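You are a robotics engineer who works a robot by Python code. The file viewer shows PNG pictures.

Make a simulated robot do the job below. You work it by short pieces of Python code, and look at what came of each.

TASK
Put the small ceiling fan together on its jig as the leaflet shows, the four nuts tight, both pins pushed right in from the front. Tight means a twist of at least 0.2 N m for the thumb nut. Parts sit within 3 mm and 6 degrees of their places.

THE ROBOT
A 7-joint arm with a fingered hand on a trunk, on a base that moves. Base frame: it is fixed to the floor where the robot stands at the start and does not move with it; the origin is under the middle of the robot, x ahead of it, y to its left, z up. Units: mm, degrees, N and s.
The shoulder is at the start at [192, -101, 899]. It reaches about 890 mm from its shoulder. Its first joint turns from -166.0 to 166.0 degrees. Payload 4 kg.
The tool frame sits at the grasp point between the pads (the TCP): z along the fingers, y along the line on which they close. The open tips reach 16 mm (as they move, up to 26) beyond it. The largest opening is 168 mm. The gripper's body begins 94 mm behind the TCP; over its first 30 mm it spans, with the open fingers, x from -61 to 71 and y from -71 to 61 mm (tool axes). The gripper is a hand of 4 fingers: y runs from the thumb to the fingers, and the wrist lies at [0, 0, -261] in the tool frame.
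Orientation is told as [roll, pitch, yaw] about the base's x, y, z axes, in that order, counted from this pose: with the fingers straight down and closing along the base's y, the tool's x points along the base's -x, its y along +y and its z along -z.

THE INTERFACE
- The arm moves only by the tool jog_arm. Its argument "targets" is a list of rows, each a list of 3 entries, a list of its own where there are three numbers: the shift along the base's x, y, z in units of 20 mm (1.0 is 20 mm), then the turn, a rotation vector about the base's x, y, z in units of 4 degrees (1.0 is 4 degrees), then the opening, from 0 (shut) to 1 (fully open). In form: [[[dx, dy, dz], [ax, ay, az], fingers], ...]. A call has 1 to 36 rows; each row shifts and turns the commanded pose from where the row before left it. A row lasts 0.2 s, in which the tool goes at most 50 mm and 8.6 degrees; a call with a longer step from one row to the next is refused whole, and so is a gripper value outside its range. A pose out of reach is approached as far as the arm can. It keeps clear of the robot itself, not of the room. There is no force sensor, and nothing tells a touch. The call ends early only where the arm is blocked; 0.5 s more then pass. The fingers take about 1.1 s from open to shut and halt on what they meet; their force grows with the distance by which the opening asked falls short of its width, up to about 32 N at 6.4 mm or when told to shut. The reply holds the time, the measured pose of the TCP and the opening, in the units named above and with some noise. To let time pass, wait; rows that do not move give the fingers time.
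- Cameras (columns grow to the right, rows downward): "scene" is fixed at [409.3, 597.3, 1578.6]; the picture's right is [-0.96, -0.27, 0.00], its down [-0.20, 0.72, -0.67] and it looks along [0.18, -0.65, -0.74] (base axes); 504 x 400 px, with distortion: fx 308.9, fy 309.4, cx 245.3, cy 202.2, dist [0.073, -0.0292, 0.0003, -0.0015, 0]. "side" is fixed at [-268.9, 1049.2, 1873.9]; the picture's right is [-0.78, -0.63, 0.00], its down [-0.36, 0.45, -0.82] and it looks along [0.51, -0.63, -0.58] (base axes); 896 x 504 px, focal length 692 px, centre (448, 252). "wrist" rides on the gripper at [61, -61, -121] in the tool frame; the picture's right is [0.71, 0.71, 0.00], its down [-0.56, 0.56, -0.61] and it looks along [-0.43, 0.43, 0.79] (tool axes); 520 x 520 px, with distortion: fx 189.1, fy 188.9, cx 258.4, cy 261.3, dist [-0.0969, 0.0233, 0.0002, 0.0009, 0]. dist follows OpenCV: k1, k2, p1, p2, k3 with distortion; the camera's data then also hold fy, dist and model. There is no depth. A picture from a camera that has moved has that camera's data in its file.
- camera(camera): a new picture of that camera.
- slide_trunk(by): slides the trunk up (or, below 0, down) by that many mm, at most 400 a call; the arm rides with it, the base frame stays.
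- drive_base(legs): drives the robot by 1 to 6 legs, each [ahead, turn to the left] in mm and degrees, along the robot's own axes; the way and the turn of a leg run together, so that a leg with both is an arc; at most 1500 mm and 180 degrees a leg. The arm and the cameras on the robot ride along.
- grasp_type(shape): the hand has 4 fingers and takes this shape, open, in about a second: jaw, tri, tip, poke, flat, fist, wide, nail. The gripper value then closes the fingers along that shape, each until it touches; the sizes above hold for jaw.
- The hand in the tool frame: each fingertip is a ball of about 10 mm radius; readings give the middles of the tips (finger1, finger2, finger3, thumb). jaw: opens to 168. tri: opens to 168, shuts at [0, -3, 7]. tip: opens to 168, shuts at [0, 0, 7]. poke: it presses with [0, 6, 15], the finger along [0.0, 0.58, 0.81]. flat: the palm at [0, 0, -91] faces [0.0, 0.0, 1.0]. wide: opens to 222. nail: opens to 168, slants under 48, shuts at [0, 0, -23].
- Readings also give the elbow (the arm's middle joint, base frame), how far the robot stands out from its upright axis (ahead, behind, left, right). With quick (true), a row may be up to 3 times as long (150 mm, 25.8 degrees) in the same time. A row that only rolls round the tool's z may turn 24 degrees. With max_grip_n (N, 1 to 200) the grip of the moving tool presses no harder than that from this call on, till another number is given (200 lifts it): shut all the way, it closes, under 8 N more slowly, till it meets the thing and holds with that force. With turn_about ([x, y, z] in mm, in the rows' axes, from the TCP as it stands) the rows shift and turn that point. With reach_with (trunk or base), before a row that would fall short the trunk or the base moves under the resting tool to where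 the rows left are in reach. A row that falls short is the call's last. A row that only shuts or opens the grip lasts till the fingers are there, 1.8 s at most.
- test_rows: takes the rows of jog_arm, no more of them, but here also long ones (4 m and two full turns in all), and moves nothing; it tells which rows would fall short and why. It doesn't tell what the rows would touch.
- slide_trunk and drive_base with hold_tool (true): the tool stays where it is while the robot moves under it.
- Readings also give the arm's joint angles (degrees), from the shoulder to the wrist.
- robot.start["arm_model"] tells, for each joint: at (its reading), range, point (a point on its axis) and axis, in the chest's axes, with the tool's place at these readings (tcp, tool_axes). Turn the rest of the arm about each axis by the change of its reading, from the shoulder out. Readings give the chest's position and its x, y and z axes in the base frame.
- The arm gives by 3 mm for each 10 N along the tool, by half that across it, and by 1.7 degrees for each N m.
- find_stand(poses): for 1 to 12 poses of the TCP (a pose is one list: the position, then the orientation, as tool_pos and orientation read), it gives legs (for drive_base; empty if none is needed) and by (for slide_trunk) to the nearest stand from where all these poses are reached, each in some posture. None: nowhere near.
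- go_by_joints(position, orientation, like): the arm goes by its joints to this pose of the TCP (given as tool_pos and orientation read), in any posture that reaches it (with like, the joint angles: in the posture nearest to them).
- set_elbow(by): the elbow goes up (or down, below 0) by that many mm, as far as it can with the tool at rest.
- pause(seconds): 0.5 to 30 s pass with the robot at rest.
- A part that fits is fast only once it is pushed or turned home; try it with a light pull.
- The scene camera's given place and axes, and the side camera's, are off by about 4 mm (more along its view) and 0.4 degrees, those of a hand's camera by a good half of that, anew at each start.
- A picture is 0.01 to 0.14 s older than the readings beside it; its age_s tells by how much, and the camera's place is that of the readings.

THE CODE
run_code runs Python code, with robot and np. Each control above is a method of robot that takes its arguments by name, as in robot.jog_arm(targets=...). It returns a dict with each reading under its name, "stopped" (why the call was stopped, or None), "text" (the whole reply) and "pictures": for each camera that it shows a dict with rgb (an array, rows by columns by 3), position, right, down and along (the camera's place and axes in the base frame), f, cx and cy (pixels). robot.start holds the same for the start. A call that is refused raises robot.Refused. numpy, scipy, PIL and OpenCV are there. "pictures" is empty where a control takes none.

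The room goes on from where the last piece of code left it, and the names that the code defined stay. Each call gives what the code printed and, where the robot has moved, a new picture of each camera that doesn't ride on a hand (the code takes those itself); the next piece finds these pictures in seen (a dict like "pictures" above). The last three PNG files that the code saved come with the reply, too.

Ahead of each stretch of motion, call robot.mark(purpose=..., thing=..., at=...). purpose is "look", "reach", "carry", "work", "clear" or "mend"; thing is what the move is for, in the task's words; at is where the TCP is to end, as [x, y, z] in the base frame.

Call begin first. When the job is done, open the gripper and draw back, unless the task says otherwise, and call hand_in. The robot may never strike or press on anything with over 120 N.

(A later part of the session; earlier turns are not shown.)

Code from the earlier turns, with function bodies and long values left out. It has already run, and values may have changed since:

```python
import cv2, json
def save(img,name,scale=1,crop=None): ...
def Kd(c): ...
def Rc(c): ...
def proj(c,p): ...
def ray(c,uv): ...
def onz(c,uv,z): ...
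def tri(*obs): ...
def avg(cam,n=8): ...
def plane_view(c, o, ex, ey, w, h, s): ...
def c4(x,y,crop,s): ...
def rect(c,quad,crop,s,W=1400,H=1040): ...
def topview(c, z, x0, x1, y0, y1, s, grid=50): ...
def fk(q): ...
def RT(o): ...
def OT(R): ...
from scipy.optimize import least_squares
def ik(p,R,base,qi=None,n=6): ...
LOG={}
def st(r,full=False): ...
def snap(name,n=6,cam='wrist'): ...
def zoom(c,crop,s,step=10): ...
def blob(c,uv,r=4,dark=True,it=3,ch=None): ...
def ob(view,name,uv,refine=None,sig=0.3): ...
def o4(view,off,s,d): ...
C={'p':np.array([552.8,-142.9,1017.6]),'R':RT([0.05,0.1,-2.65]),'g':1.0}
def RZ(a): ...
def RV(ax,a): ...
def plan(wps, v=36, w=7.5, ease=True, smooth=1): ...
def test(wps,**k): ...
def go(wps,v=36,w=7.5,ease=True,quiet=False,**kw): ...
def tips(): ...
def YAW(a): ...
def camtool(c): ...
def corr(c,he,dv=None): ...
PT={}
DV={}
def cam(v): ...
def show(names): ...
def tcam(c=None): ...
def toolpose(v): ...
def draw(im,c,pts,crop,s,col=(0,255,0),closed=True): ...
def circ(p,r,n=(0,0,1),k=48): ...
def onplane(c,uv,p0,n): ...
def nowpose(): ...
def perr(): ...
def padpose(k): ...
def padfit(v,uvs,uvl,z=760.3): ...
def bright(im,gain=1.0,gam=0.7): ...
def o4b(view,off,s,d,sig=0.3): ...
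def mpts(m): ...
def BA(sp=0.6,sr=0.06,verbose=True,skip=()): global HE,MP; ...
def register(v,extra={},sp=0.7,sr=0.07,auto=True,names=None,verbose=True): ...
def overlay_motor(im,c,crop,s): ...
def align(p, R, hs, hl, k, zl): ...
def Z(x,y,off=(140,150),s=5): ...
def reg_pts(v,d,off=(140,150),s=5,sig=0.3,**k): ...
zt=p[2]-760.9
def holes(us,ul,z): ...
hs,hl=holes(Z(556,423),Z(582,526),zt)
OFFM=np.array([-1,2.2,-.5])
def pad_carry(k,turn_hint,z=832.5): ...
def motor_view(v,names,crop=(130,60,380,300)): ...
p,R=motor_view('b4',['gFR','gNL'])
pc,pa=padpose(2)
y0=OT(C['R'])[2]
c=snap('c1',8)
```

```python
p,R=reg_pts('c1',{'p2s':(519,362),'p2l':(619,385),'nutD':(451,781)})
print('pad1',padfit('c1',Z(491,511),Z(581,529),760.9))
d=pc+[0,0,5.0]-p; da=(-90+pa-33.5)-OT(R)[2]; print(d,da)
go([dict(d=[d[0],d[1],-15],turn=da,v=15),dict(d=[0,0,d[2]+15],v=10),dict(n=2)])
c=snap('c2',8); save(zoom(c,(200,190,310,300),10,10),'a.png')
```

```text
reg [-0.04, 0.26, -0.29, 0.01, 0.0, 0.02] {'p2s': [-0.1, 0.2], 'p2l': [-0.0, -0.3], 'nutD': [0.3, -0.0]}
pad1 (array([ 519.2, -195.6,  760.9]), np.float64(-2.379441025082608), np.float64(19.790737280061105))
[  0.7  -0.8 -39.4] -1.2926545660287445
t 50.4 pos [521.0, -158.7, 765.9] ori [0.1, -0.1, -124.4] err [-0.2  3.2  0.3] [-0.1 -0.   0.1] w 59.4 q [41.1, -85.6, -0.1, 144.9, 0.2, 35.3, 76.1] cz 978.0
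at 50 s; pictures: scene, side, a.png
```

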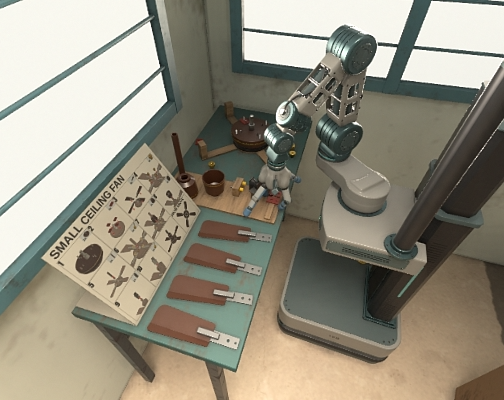

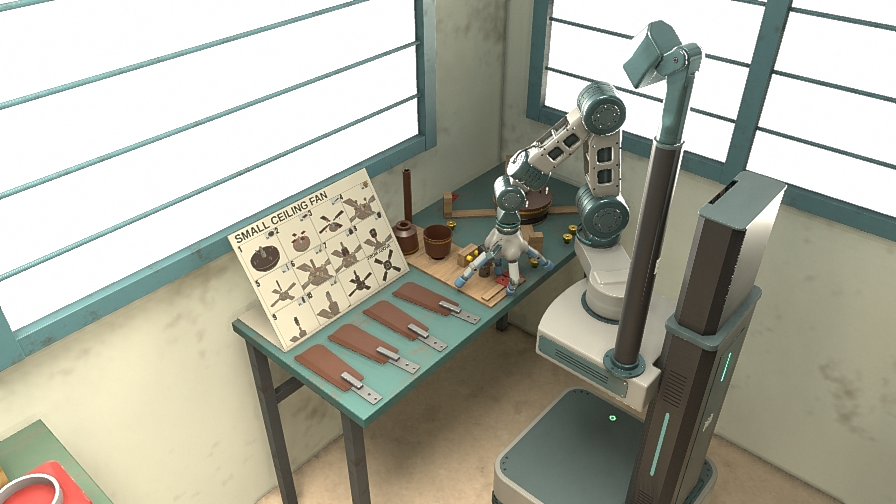

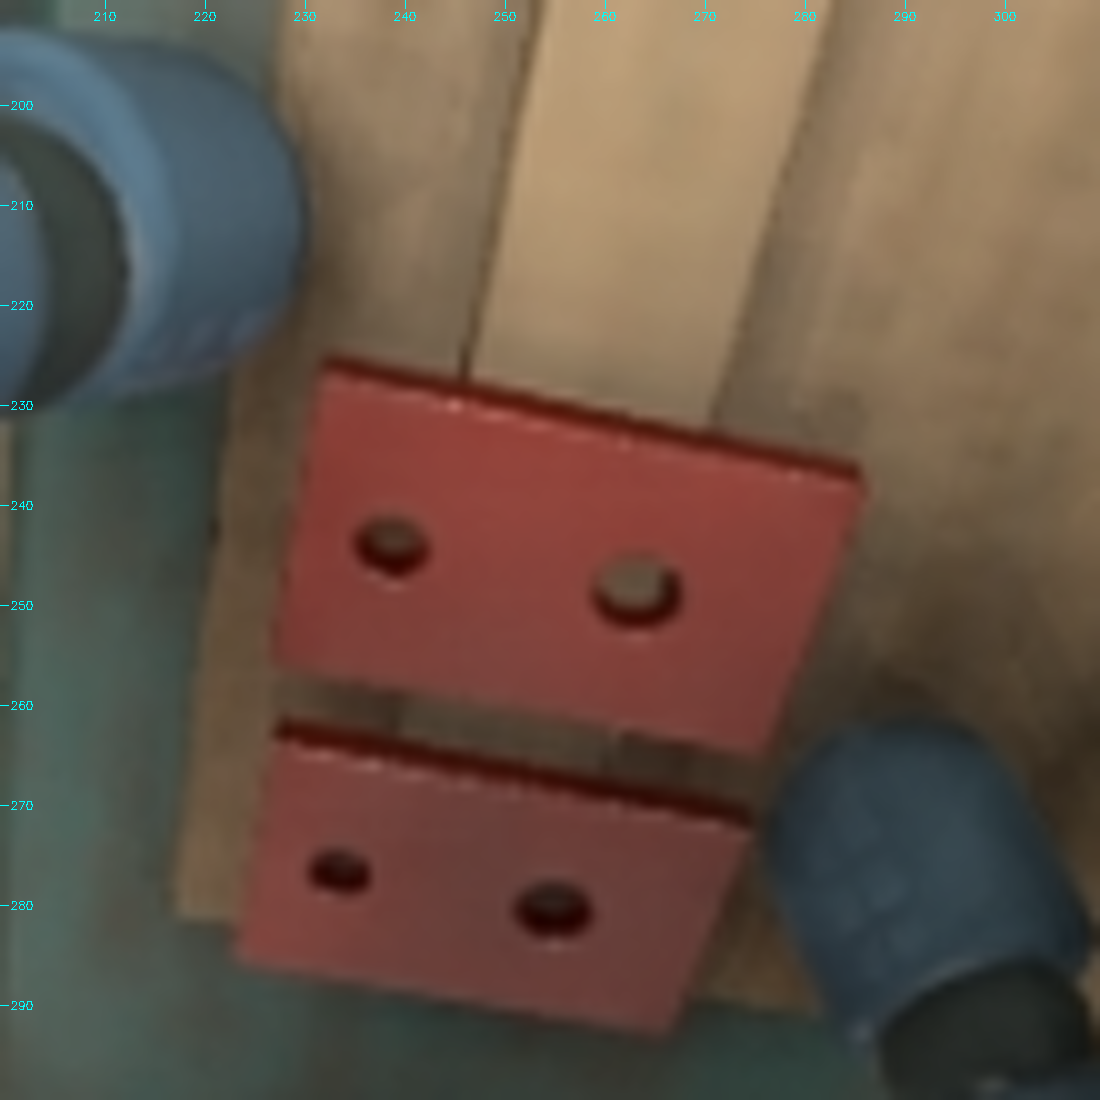

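```python
pc1,pa1,_=padfit('c1',Z(491,511),Z(581,529),760.9)
PT['q1s']=pc1+RZ(pa1)@[-13,0,0]; PT['q1l']=pc1+RZ(pa1)@[7,0,0]
p,R=reg_pts('c2',{'p2s':(392,547),'p2l':(637,594),'q1s':(340,872),'q1l':(554,910)},(200,190),10)
def corners(hs,hl,sg):
    u=hl-hs; u[2]=0; u/=np.linalg.norm(u); n=np.array([-u[1],u[0],0]); c0=(hs+hl)/2+3*u
    return c0-21*u-sg*14*n, c0+21*u+sg*14*n
hs,hl=holes(Z(392,547,(200,190),10),Z(637,594,(200,190),10),p[2]-760.9); print(hs,hl,corners(hs,hl,-1),corners(hs,hl,1))
print(pc+[0,0,5.0]-p)
```

```text
reg [-0.49, -0.45, 0.15, -0.01, 0.01, -0.0] {'p2s': [-0.0, 0.3], 'p2l': [-0.1, -0.1], 'q1s': [-0.1, 0.1], 'q1l': [0.1, -0.1]}
[ -7.6 -10.9   5.1] [2.9 6.  5.1] (array([-23.8, -10.3,   5.1]), array([22.2, 10.5,  5.1])) (array([  0. , -25.1,   5.1]), array([-1.6, 25.3,  5.1]))
[-0.4 -0.7 -0. ]
at 50 s; pictures: none, as the robot has not moved
```

```python
go([dict(d=[-0.4,-0.6,0],turn=-0.9,n=1),dict(n=1)],ease=False)
go([dict(g=0)],ease=False,max_grip_n=2); tips()
c=snap('c3',6); save(zoom(c,(200,190,310,300),10,10),'a.png')
```

```text
t 50.9 pos [519.5, -157.7, 765.0] ori [0.3, 0.0, -125.3] err [-1.3  4.8 -0.6] [-0.2 -0.2  0.1] w 60.1 q [41.1, -85.7, -0.3, 145.2, 0.2, 35.2, 77.2] cz 978.0
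t 52.1 pos [519.0, -157.5, 765.1] ori [0.2, 0.0, -125.3] err [-1.8  5.  -0.5] [-0.1 -0.2  0.1] w 47.6 q [41.1, -85.7, -0.4, 145.2, 0.1, 35.3, 77.1] cz 978.1
tips [[121.4, 0.2, -10.2], [0.6, 32.8, 7.1], [-120.9, -0.8, -10.2], [0.3, -34.4, 7.1]]
at 52 s; pictures: scene, side, a.png
```

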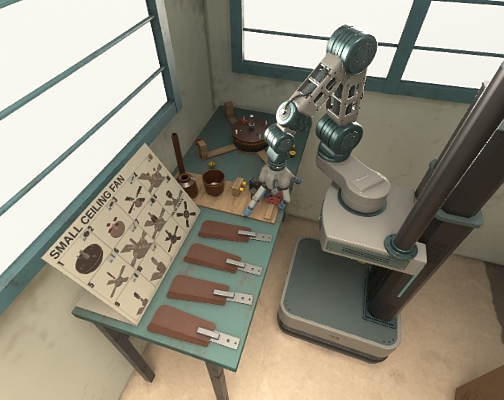

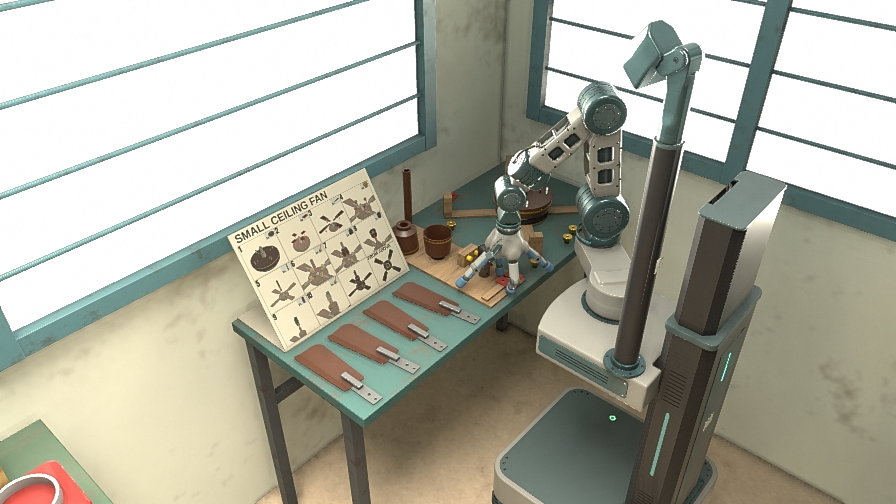

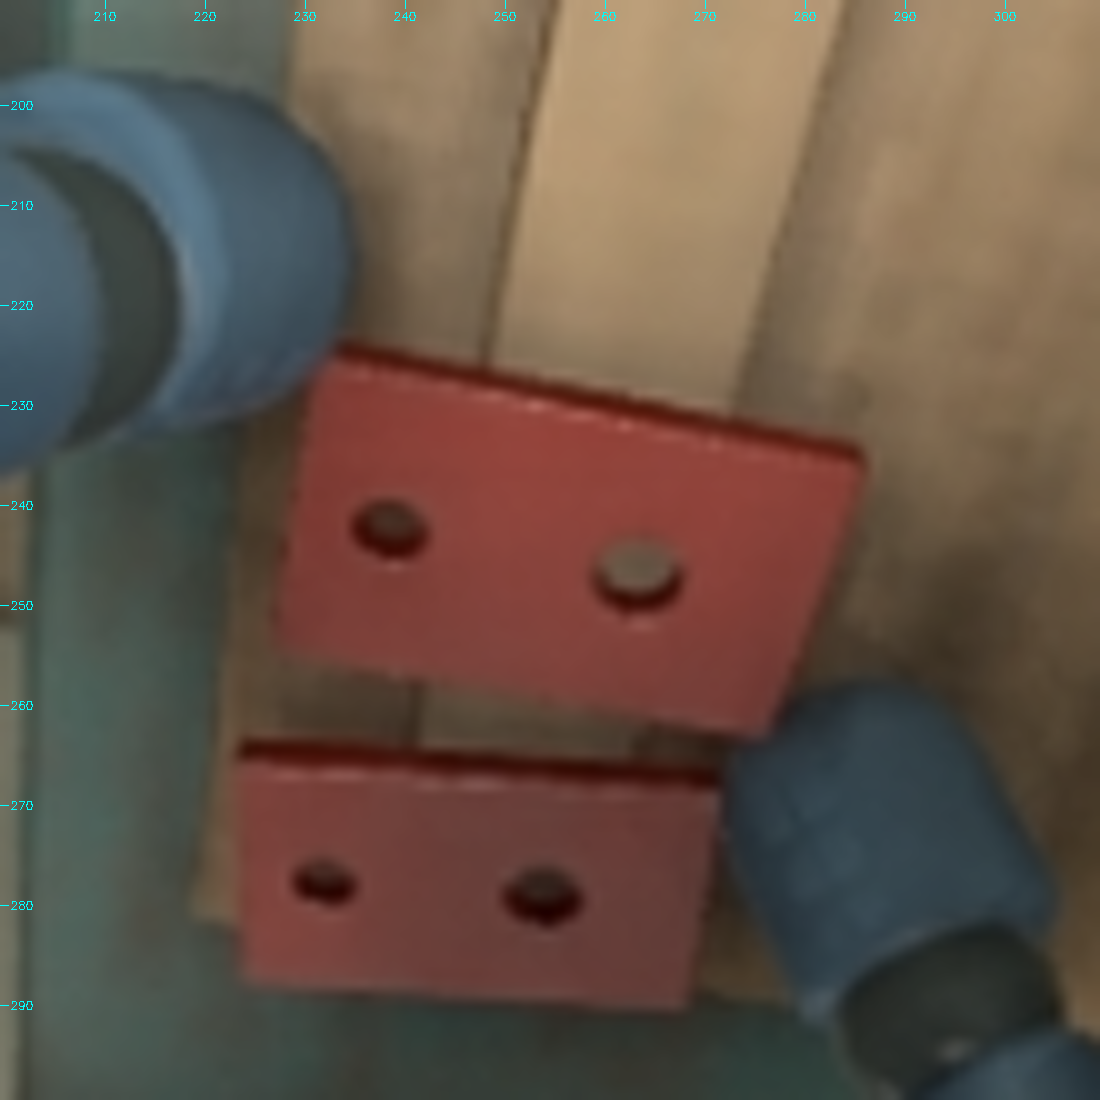

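```python
def Z10(x,y): return Z(x,y,(200,190),10)
zt=4.9
hs,hl=holes(Z10(390,529),Z10(638,578),zt); print(hs,hl,corners(hs,hl,1))
DV['c3']=DV['c2']; print('pad1',padfit('c3',Z10(325,882),Z10(543,897),760.9),padfit('c3',Z10(390,529),Z10(638,578),760.9))
def track(v0,v1,uv,r=7):
    # sub-pixel shift of the patch about uv from view v0 to v1 (redness channel)
    def ch(c):
        a=c['rgb'].astype(np.float32); g=a[...,0]-0.5*(a[...,1]+a[...,2]); return g
    A,B=ch(LOG[v0]),ch(LOG[v1]); T=cv2.getRectSubPix(A,(2*r+1,2*r+1),(float(uv[0]),float(uv[1]))); T=(T-T.mean())/T.std()
    def f(d):
        Q=cv2.getRectSubPix(B,(2*r+1,2*r+1),(float(uv[0]+d[0]),float(uv[1]+d[1]))); return ((Q-Q.mean())/Q.std()-T).ravel()
    best=min([(np.sum(f((i,j))**2),i,j) for i in range(-4,5) for j in range(-4,5)])
    s=least_squares(lambda d:f(d-10),np.array(best[1:],float)+10,diff_step=0.01); return np.array(uv)+s.x-10, np.mean(s.fun**2)
robot.mark(purpose='carry',thing='red pad',at=[738,-449,824])
go([dict(d=[0,0,15],v=12),dict(d=[0,0,75],v=30)]); tips()
c=snap('c4',6); save(zoom(c,(200,190,310,300),10,10),'a.png')
us,ul=Z10(390,529),Z10(638,578)
a_,b_=track('c3','c4',us),track('c3','c4',ul); print(a_[0]-us,b_[0]-ul,a_[1],b_[1]); h1,h2=holes(a_[0],b_[0],zt); print(corners(h1,h2,1))
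```

```text
[ -6.4 -12.2   4.9] [4.1 4.8 4.9] (array([  1.4, -26.4,   4.9]), array([-0.5, 24.1,  4.9]))
pad1 (array([ 515.3, -195.6,  760.9]), np.float64(4.256708622084813), np.float64(19.872357685022827)) (array([ 517.2, -158.7,  760.9]), np.float64(-3.7894714545506116), np.float64(20.064191784989287))
t 53.6 pos [518.4, -160.9, 854.4] ori [0.1, 0.0, -125.3] err [-2.4  1.6 -1.2] [-0.1 -0.1  0.1] w 48.6 q [41.9, -86.4, -14.6, 137.3, 0.2, 57.3, 77.0] cz 978.0
tips [[119.4, 0.2, -8.3], [0.6, 34.2, 7.3], [-116.0, 0.3, -5.5], [-0.8, -34.8, 6.9]]
[1.  0.8] [0.8 0.5] 0.025380587 0.017338255
(array([  1.2, -25.5,   4.9]), array([-0.1, 25. ,  4.9]))
at 54 s; pictures: scene, side, a.png
```

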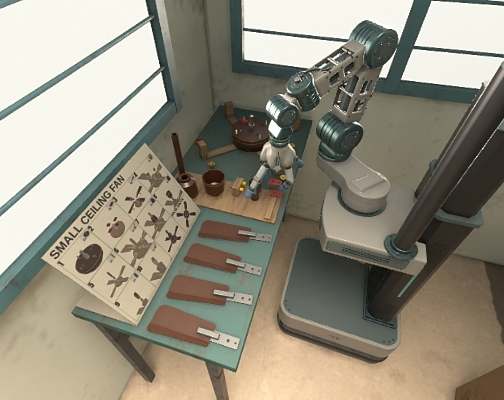

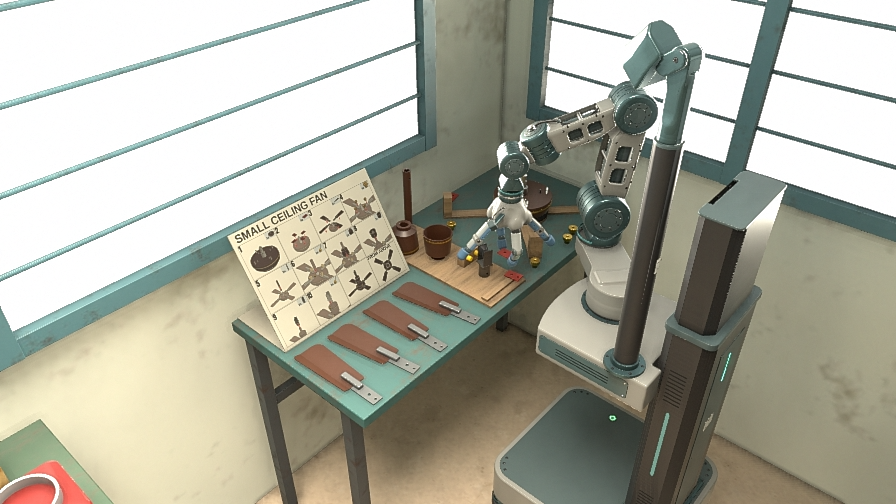

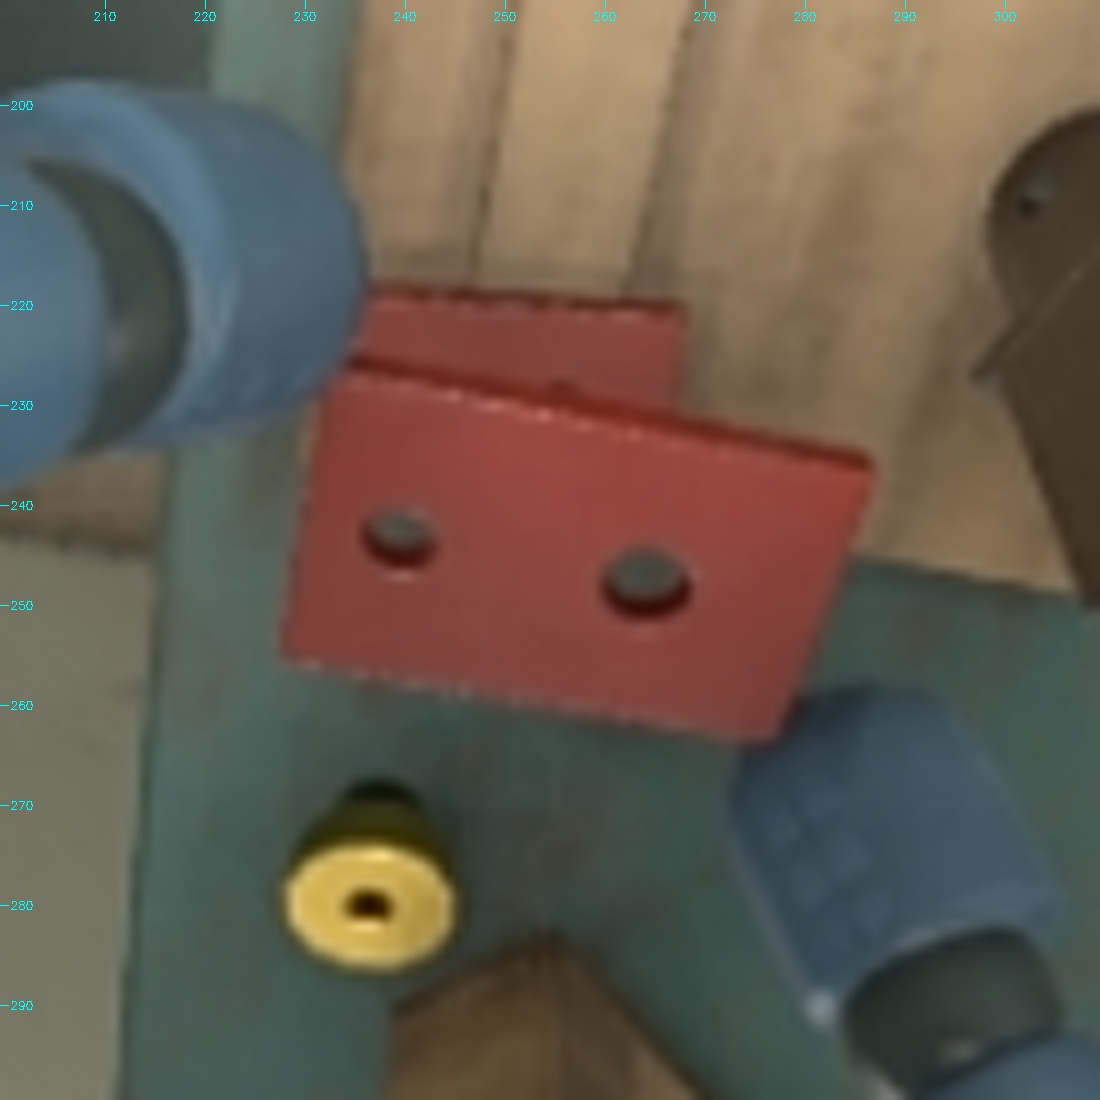

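```python
us,ul=a_[0],b_[0]; hs,hl=holes(us,ul,zt)
def pad_carry2(k,turn_hint,z=838):
    R=RZ(turn_hint)@C['R']; d,da=align(np.zeros(3),R,hs,hl,k,z); tg=d-OFFM; turn=turn_hint+da
    go([dict(p=[tg[0],tg[1],893],turn=turn),dict(p=tg+[0,0,10],v=22),dict(p=tg,v=8),dict(n=1)]); tips()
def pad_check(v0,v,names,k,z=830):
    global us,ul,hs,hl
    c=snap(v,8); p,R=register(v,names=names)
    a_,b_=track(v0,v,us),track(v0,v,ul); print('shift',a_[0]-us,b_[0]-ul,a_[1],b_[1]); us,ul=a_[0],b_[0]; hs,hl=holes(us,ul,zt); print('corners',corners(hs,hl,1),corners(hs,hl,-1))
    crop=(130,60,380,300); im=bright(zoom(c,crop,5,10)); overlay_motor(im,cam(v),crop,5)
    t=tcam(); draw(im,t,circ(hs,3),crop,5,(255,255,0)); draw(im,t,circ(hl,3.75),crop,5,(255,255,0))
    save(im,'a.png'); save(bright(zoom(c,(220,210,295,280),14,10)),'b.png')
    d,da=align(p,R,hs,hl,k,z); print('p',p,'offset',p-C['p'],'corr',d,da); return d,da
pad_carry2('FL',46)
d,da=pad_check('c4','c5',['gNL','gFR'],'FL')
```

```text
t 57.1 pos [738.5, -450.0, 845.5] ori [-0.2, -0.1, -79.2] err [-1.4  1.3  2.1] [-0.1  0.2 -0.2] w 48.3 q [55.7, -43.8, 29.7, 83.8, 0.5, 66.6, -26.0] cz 976.5
tips [[119.4, 0.2, -8.3], [0.1, 33.1, 7.1], [-116.0, 0.3, -5.5], [-0.8, -34.8, 6.9]]
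reg [-0.43, 0.41, 0.13, 0.0, 0.01, -0.0] {'gNL': [0.0, -0.1], 'gFR': [-0.0, 0.1]}
shift [ 0.2 -0.4] [ 0.3 -0.4] 0.0788373 0.038539726
corners (array([  1.6, -25.6,   4.9]), array([ 0.4, 24.9,  4.9])) (array([-22.1, -10.6,   4.9]), array([24. ,  9.9,  4.9]))
p [ 739.  -450.8  844.6] offset [-0.9  0.5  1.2] corr [ 0.1  1.3 -9.7] -0.08673394118477518
at 57 s; pictures: scene, side, a.png, b.png
```

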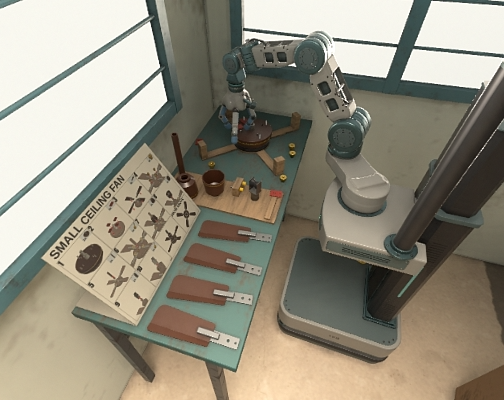

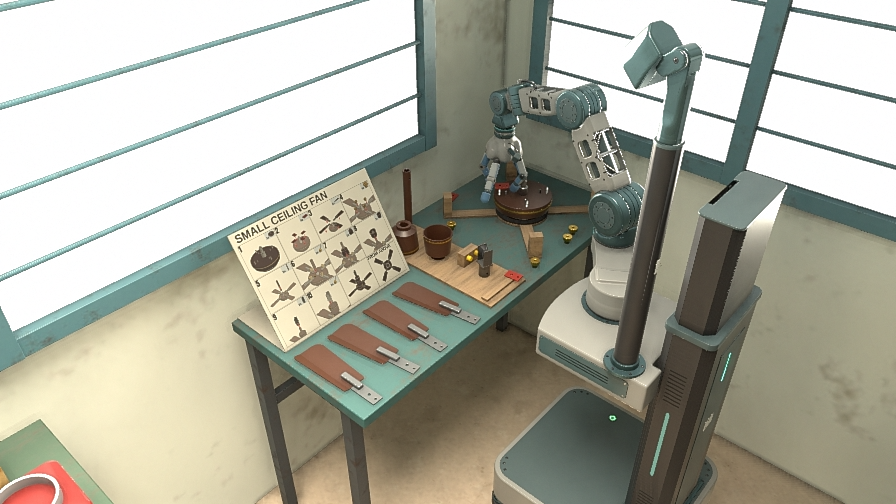

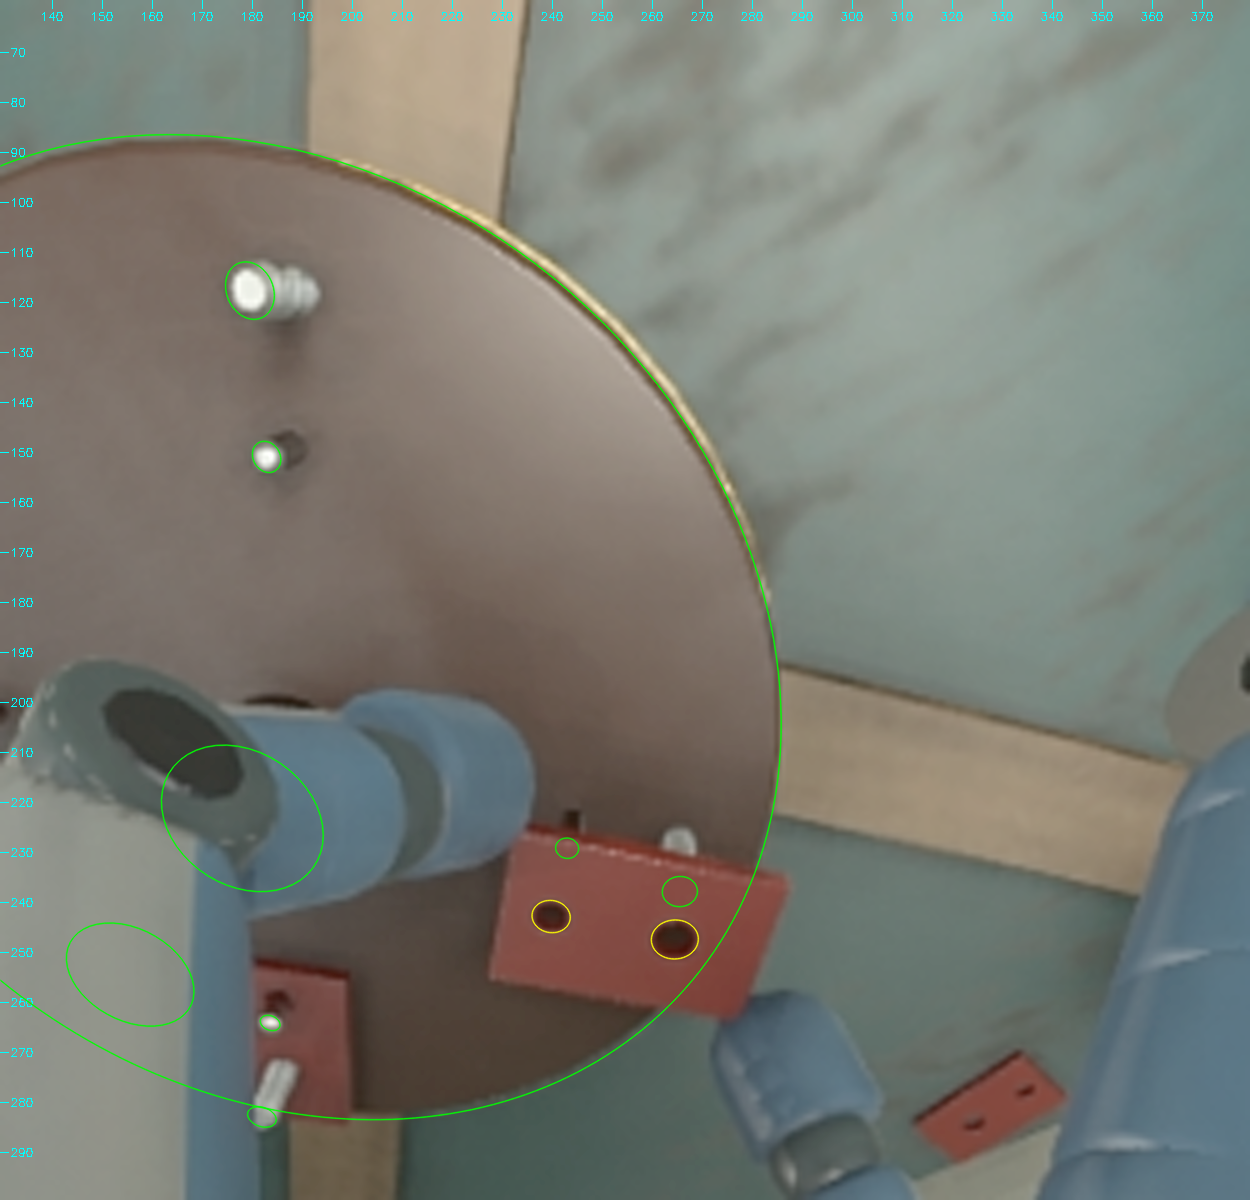

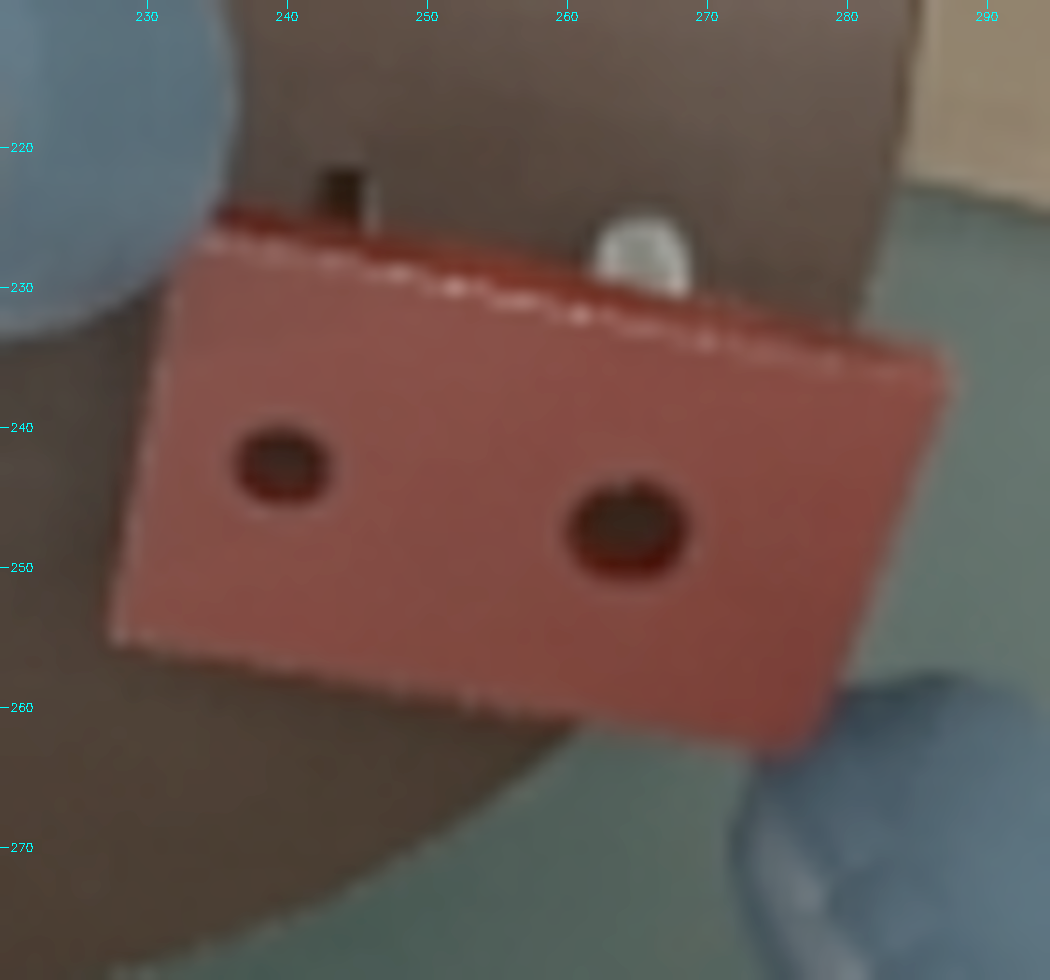

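```python
go([dict(d=d+[0,0,1],turn=da,v=5)],ease=False)
d,da=pad_check('c5','c6',['gNL','sNL','gFR'],'FL',829.5)
```

```text
t 57.8 pos [740.1, -448.2, 834.8] ori [-0.1, -0.1, -79.2] err [0.2 1.8 0.1] [-0.1  0.1 -0.2] w 48.3 q [55.8, -44.0, 30.3, 84.8, 0.4, 65.0, -25.8] cz 976.5
reg [1.38, 0.59, 0.5, 0.01, -0.02, 0.05] {'gNL': [0.0, -0.4], 'sNL': [-0.1, 0.1], 'gFR': [2.5, 0.4]}
shift [-0.  0.] [ 0.  -0.1] 0.010805019 0.0032052353
corners (array([  1.4, -25.6,   4.9]), array([ 0.6, 24.8,  4.9])) (array([-22.1, -10.5,   4.9]), array([24.1,  9.7,  4.9]))
p [ 739.4 -449.4  836.3] offset [-0.6  0.6  1.6] corr [-0.3 -0.1 -1.8] -0.38446526816662185
at 58 s; pictures: scene, side, a.png, b.png
```

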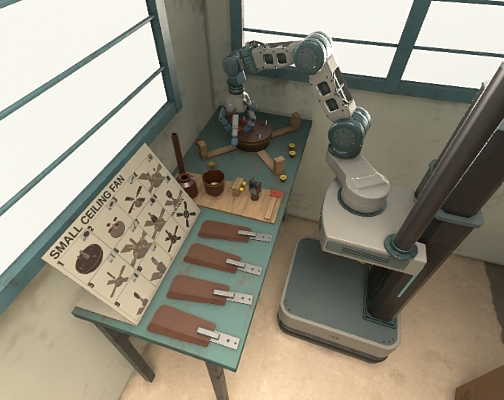

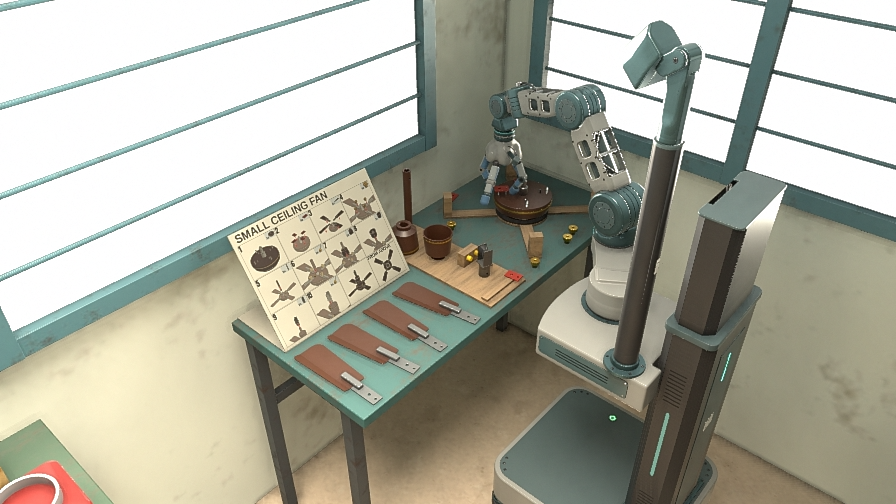

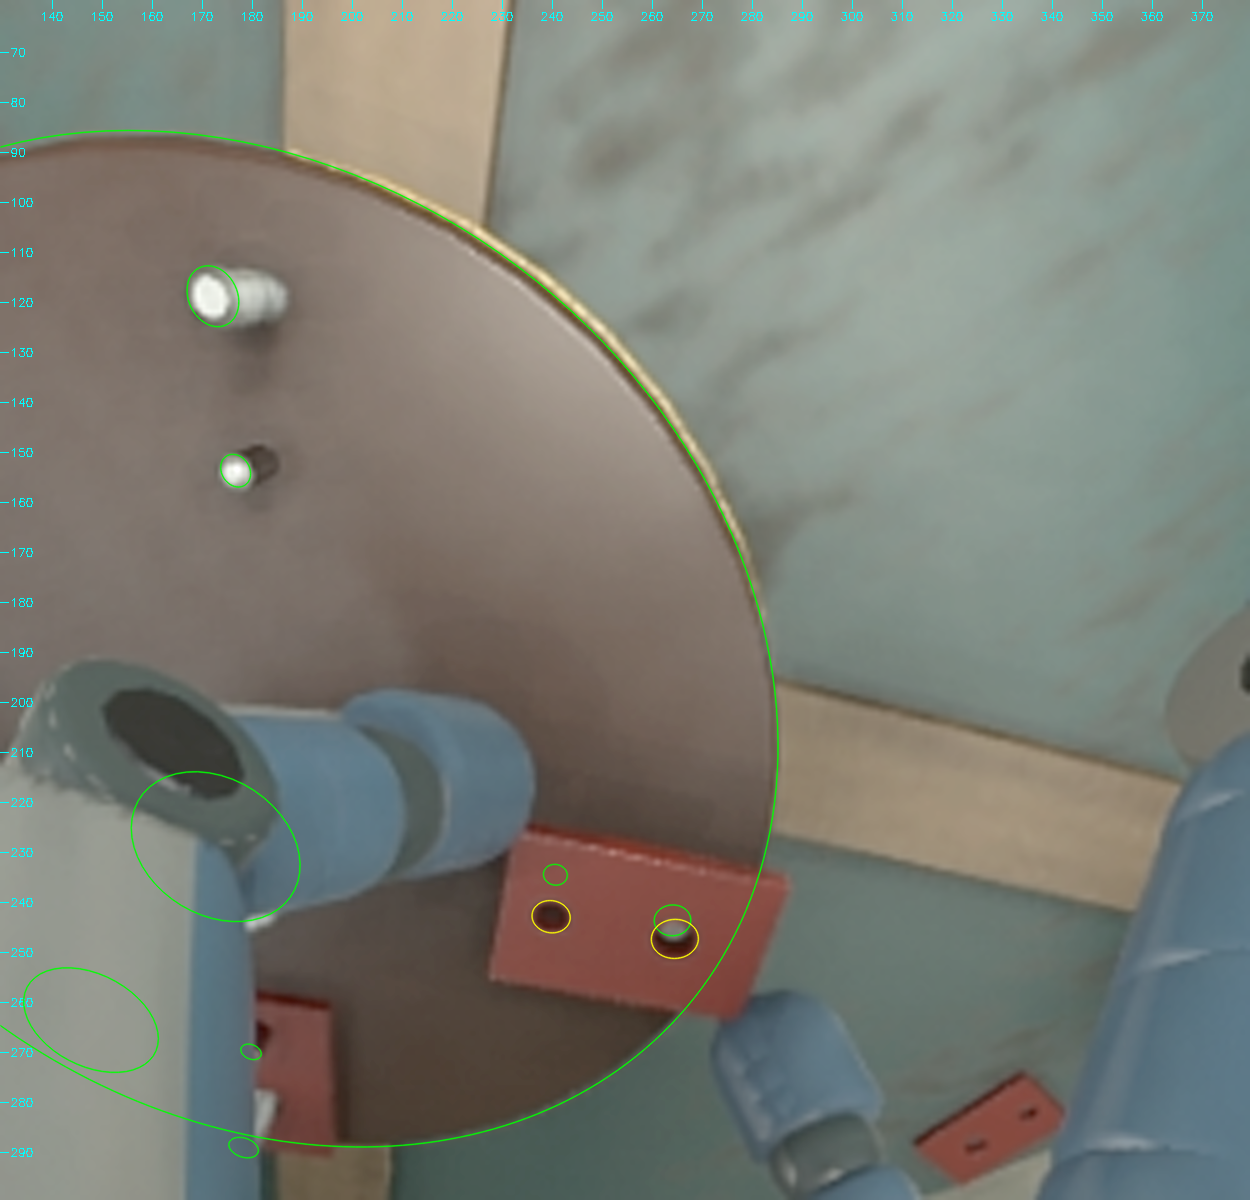

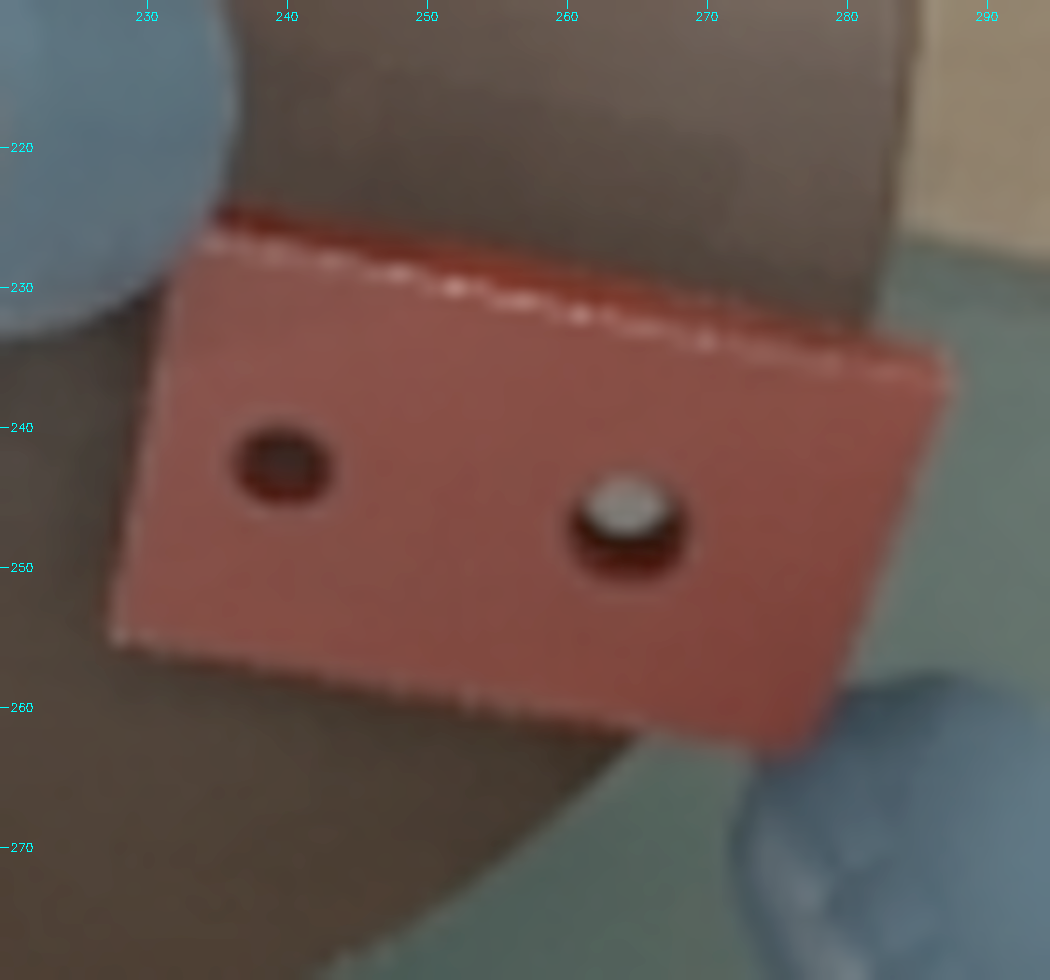

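```python
go([dict(d=[d[0]*.5,d[1]*.5,-11.8],turn=da*.5,v=3)],ease=False); tips()
c=snap('c7',6); save(bright(zoom(c,(220,210,295,280),14,10)),'b.png')
```

```text
t 58.9 pos [739.7, -447.7, 824.8] ori [-0.3, -0.2, -79.2] err [-0.1  2.4  1.9] [-0.3  0.3  0. ] w 48.8 q [55.8, -44.1, 31.2, 85.6, 0.6, 63.4, -25.7] cz 976.7
tips [[119.4, 0.2, -8.3], [0.1, 33.1, 7.1], [-116.0, 0.3, -5.5], [-0.4, -32.7, 5.9]]
at 59 s; pictures: scene, side, b.png
```

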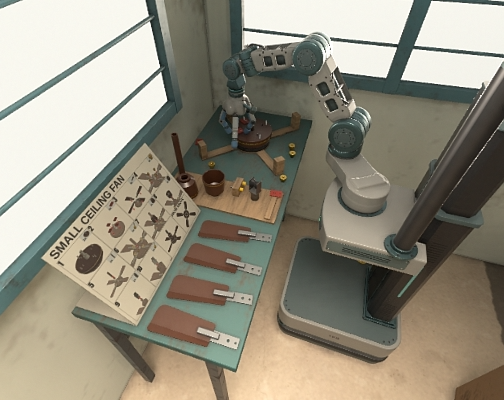

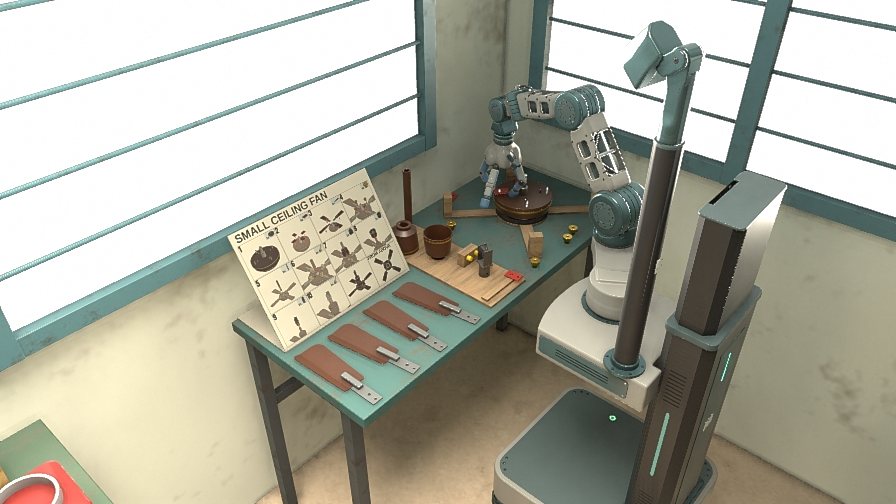

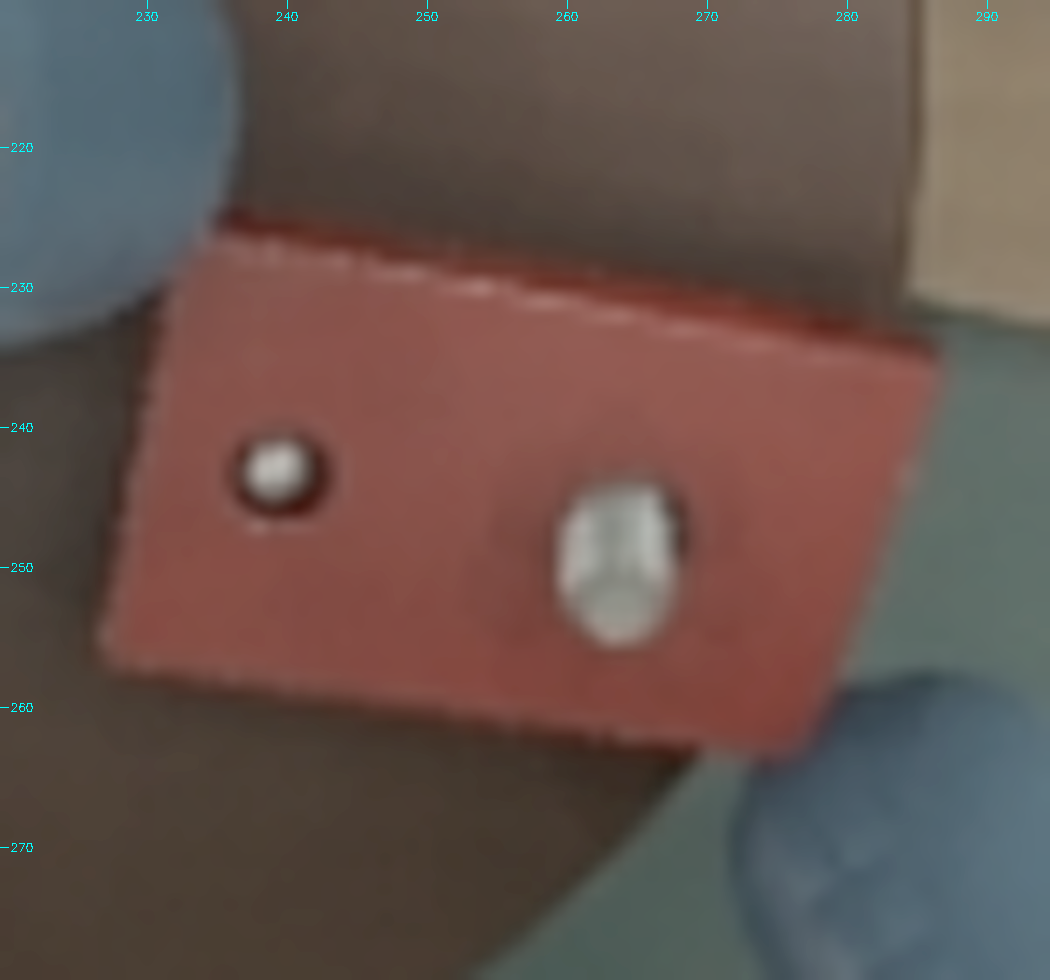

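```python
robot.mark(purpose='clear',thing='red pad',at=[738,-449,880])
go([dict(g=60,n=1),dict(n=1)],ease=False)
c=snap('c8',6); save(bright(zoom(c,(220,200,295,280),12,10)),'b.png')
robot.mark(purpose='reach',thing='red pad',at=[517,-196,765])
y0=OT(C['R'])[2]
go([dict(d=[0,0,20],v=15),dict(d=[0,0,50]),dict(p=[520,-200,870],turn=(-90+6.5-33.5)-y0),dict(p=[517.5,-198.5,830]),dict(p=[517.5,-198.5,785],v=22),dict(n=1)]); tips()
c=snap('e1',8); save(zoom(c,(200,190,310,320),9,10),'a.png')
```

```text
t 60.5 pos [740.4, -447.1, 824.2] ori [-0.3, -0.2, -79.1] err [0.6 3.  1.3] [-0.3  0.3  0.1] w 59.6 q [55.7, -44.1, 31.3, 85.5, 0.6, 63.5, -25.8] cz 976.5
t 64.4 pos [515.9, -195.8, 784.3] ori [0.0, 0.2, -117.0] err [-1.6  2.7 -0.7] [ 0.2 -0.1  0. ] w 58.2 q [45.7, -83.2, -7.4, 146.8, -0.1, 40.5, 61.9] cz 974.6
tips [[123.7, 0.2, -11.6], [-0.4, 39.1, 7.4], [-123.4, -0.2, -13.0], [0.3, -39.6, 7.4]]
at 64 s; pictures: scene, side, b.png, a.png
```

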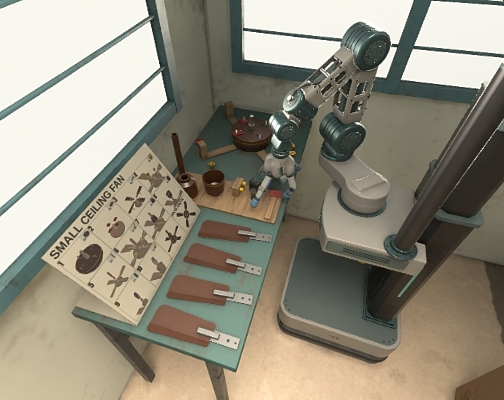

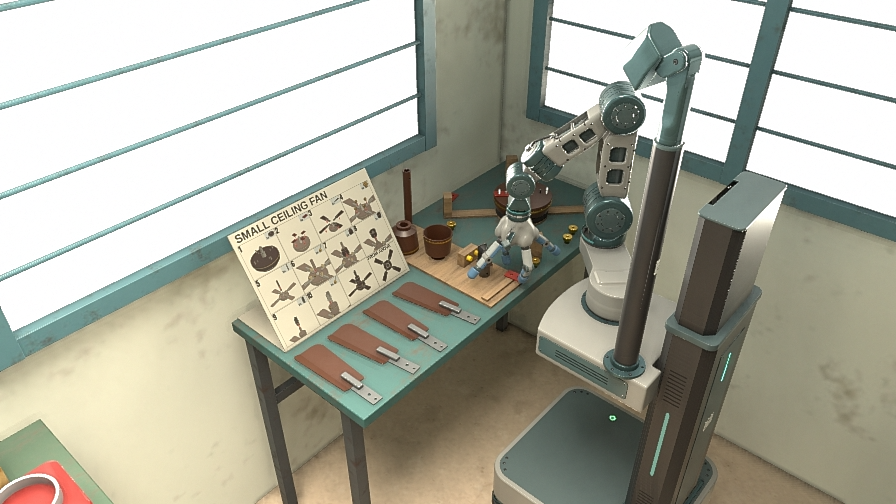

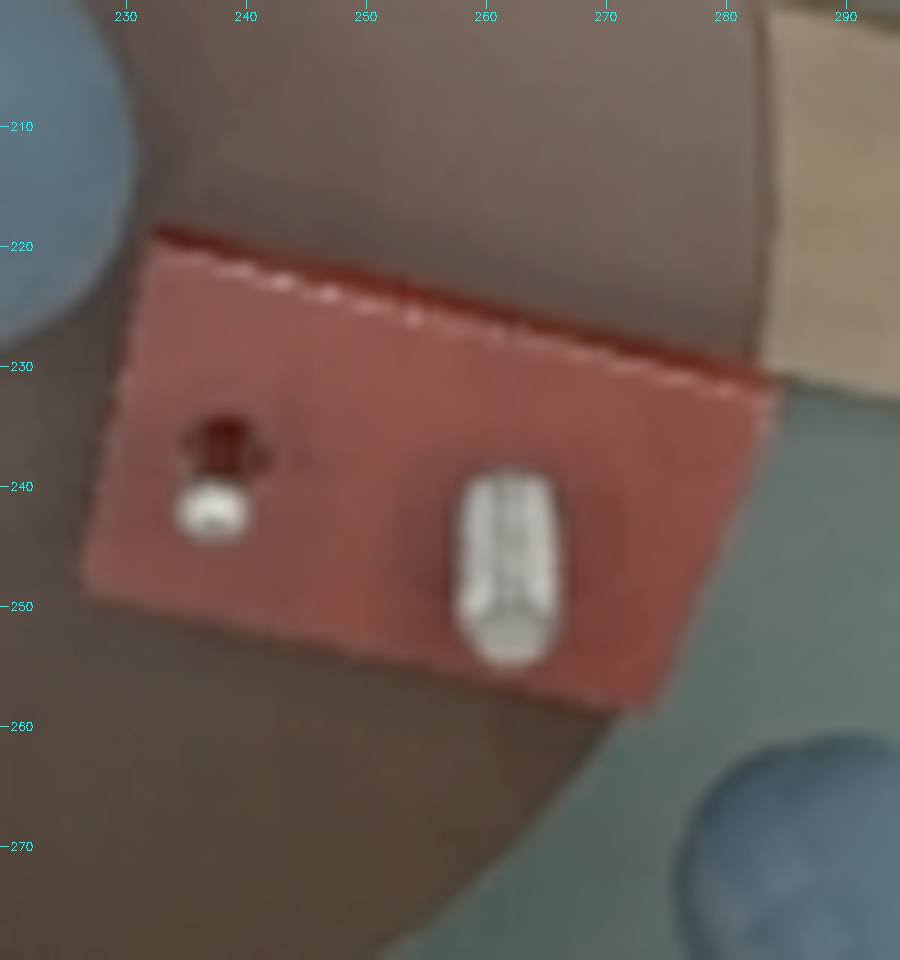

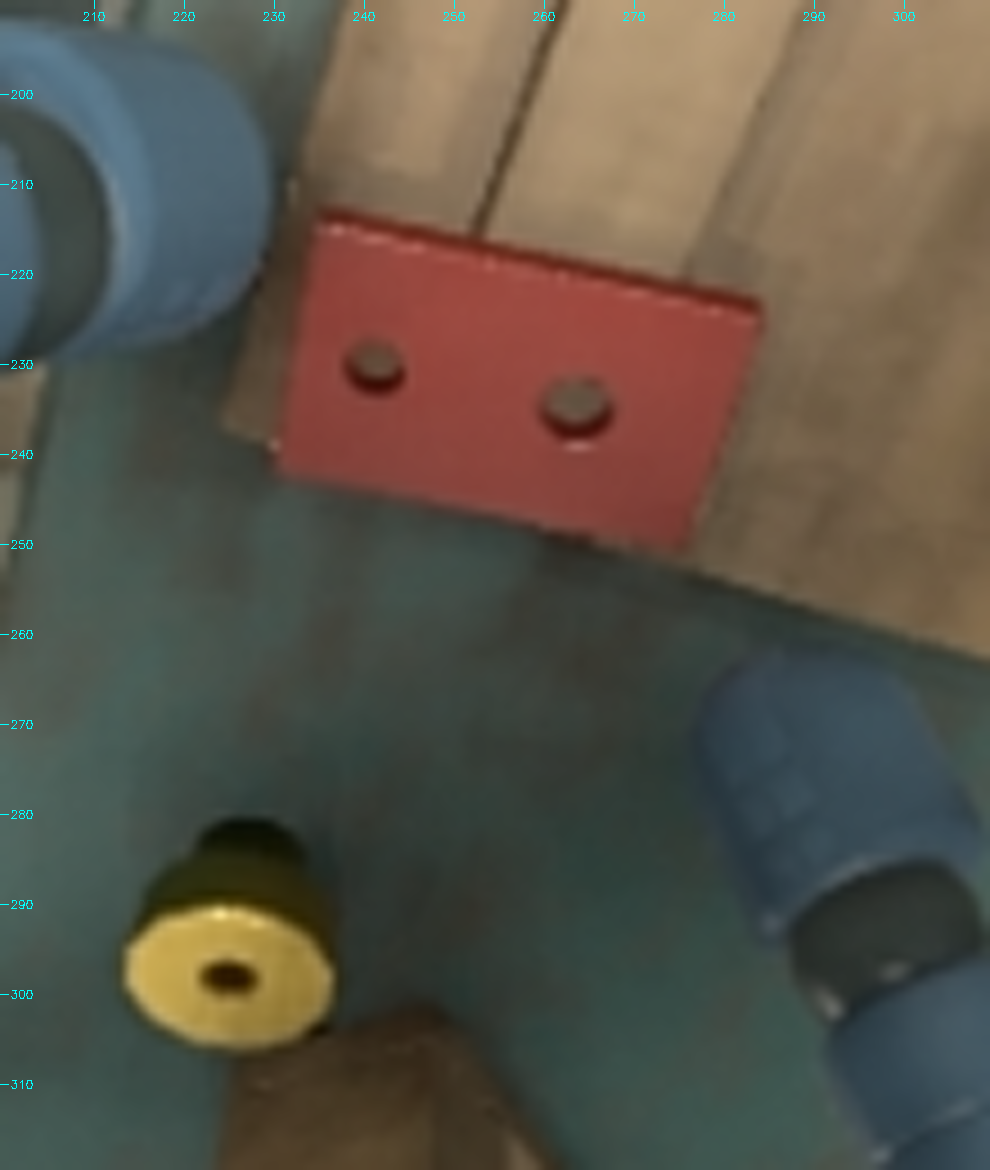

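```python
Z9=lambda x,y: Z(x,y,(200,190),9)
p,R=reg_pts('e1',{'nutD':(229,976)},(200,190),9)
pc,pa,dd=padfit('e1',Z9(375,368),Z9(577,409),760.9); print(pc,pa,dd,p)
d=pc+[0,0,5.3]-p; da=(-90+pa-33.0)-OT(R)[2]; print(d,da)
go([dict(d=[d[0],d[1],-6],turn=da,v=8),dict(d=[0,0,d[2]+6],v=8),dict(n=2)],ease=False)
c=snap('e2',8); save(zoom(c,(200,190,310,330),9,10),'a.png')
```

```text
reg [-0.11, 0.05, -0.07, 0.0, 0.0, -0.0] {'nutD': [-0.0, -0.0]}
[ 516.5 -195.6  760.9] 4.778865094973139 19.962651043058194 [ 516.7 -197.1  784.7]
[ -0.2   1.5 -18.5] -1.23960083332193
t 65.4 pos [516.6, -194.2, 766.3] ori [0.0, 0.0, -118.3] err [-0.7  2.8 -0.2] [-0.   0.  -0.1] w 58.2 q [45.4, -83.5, -3.5, 147.8, -0.1, 35.6, 63.8] cz 974.6
at 65 s; pictures: scene, side, a.png
```

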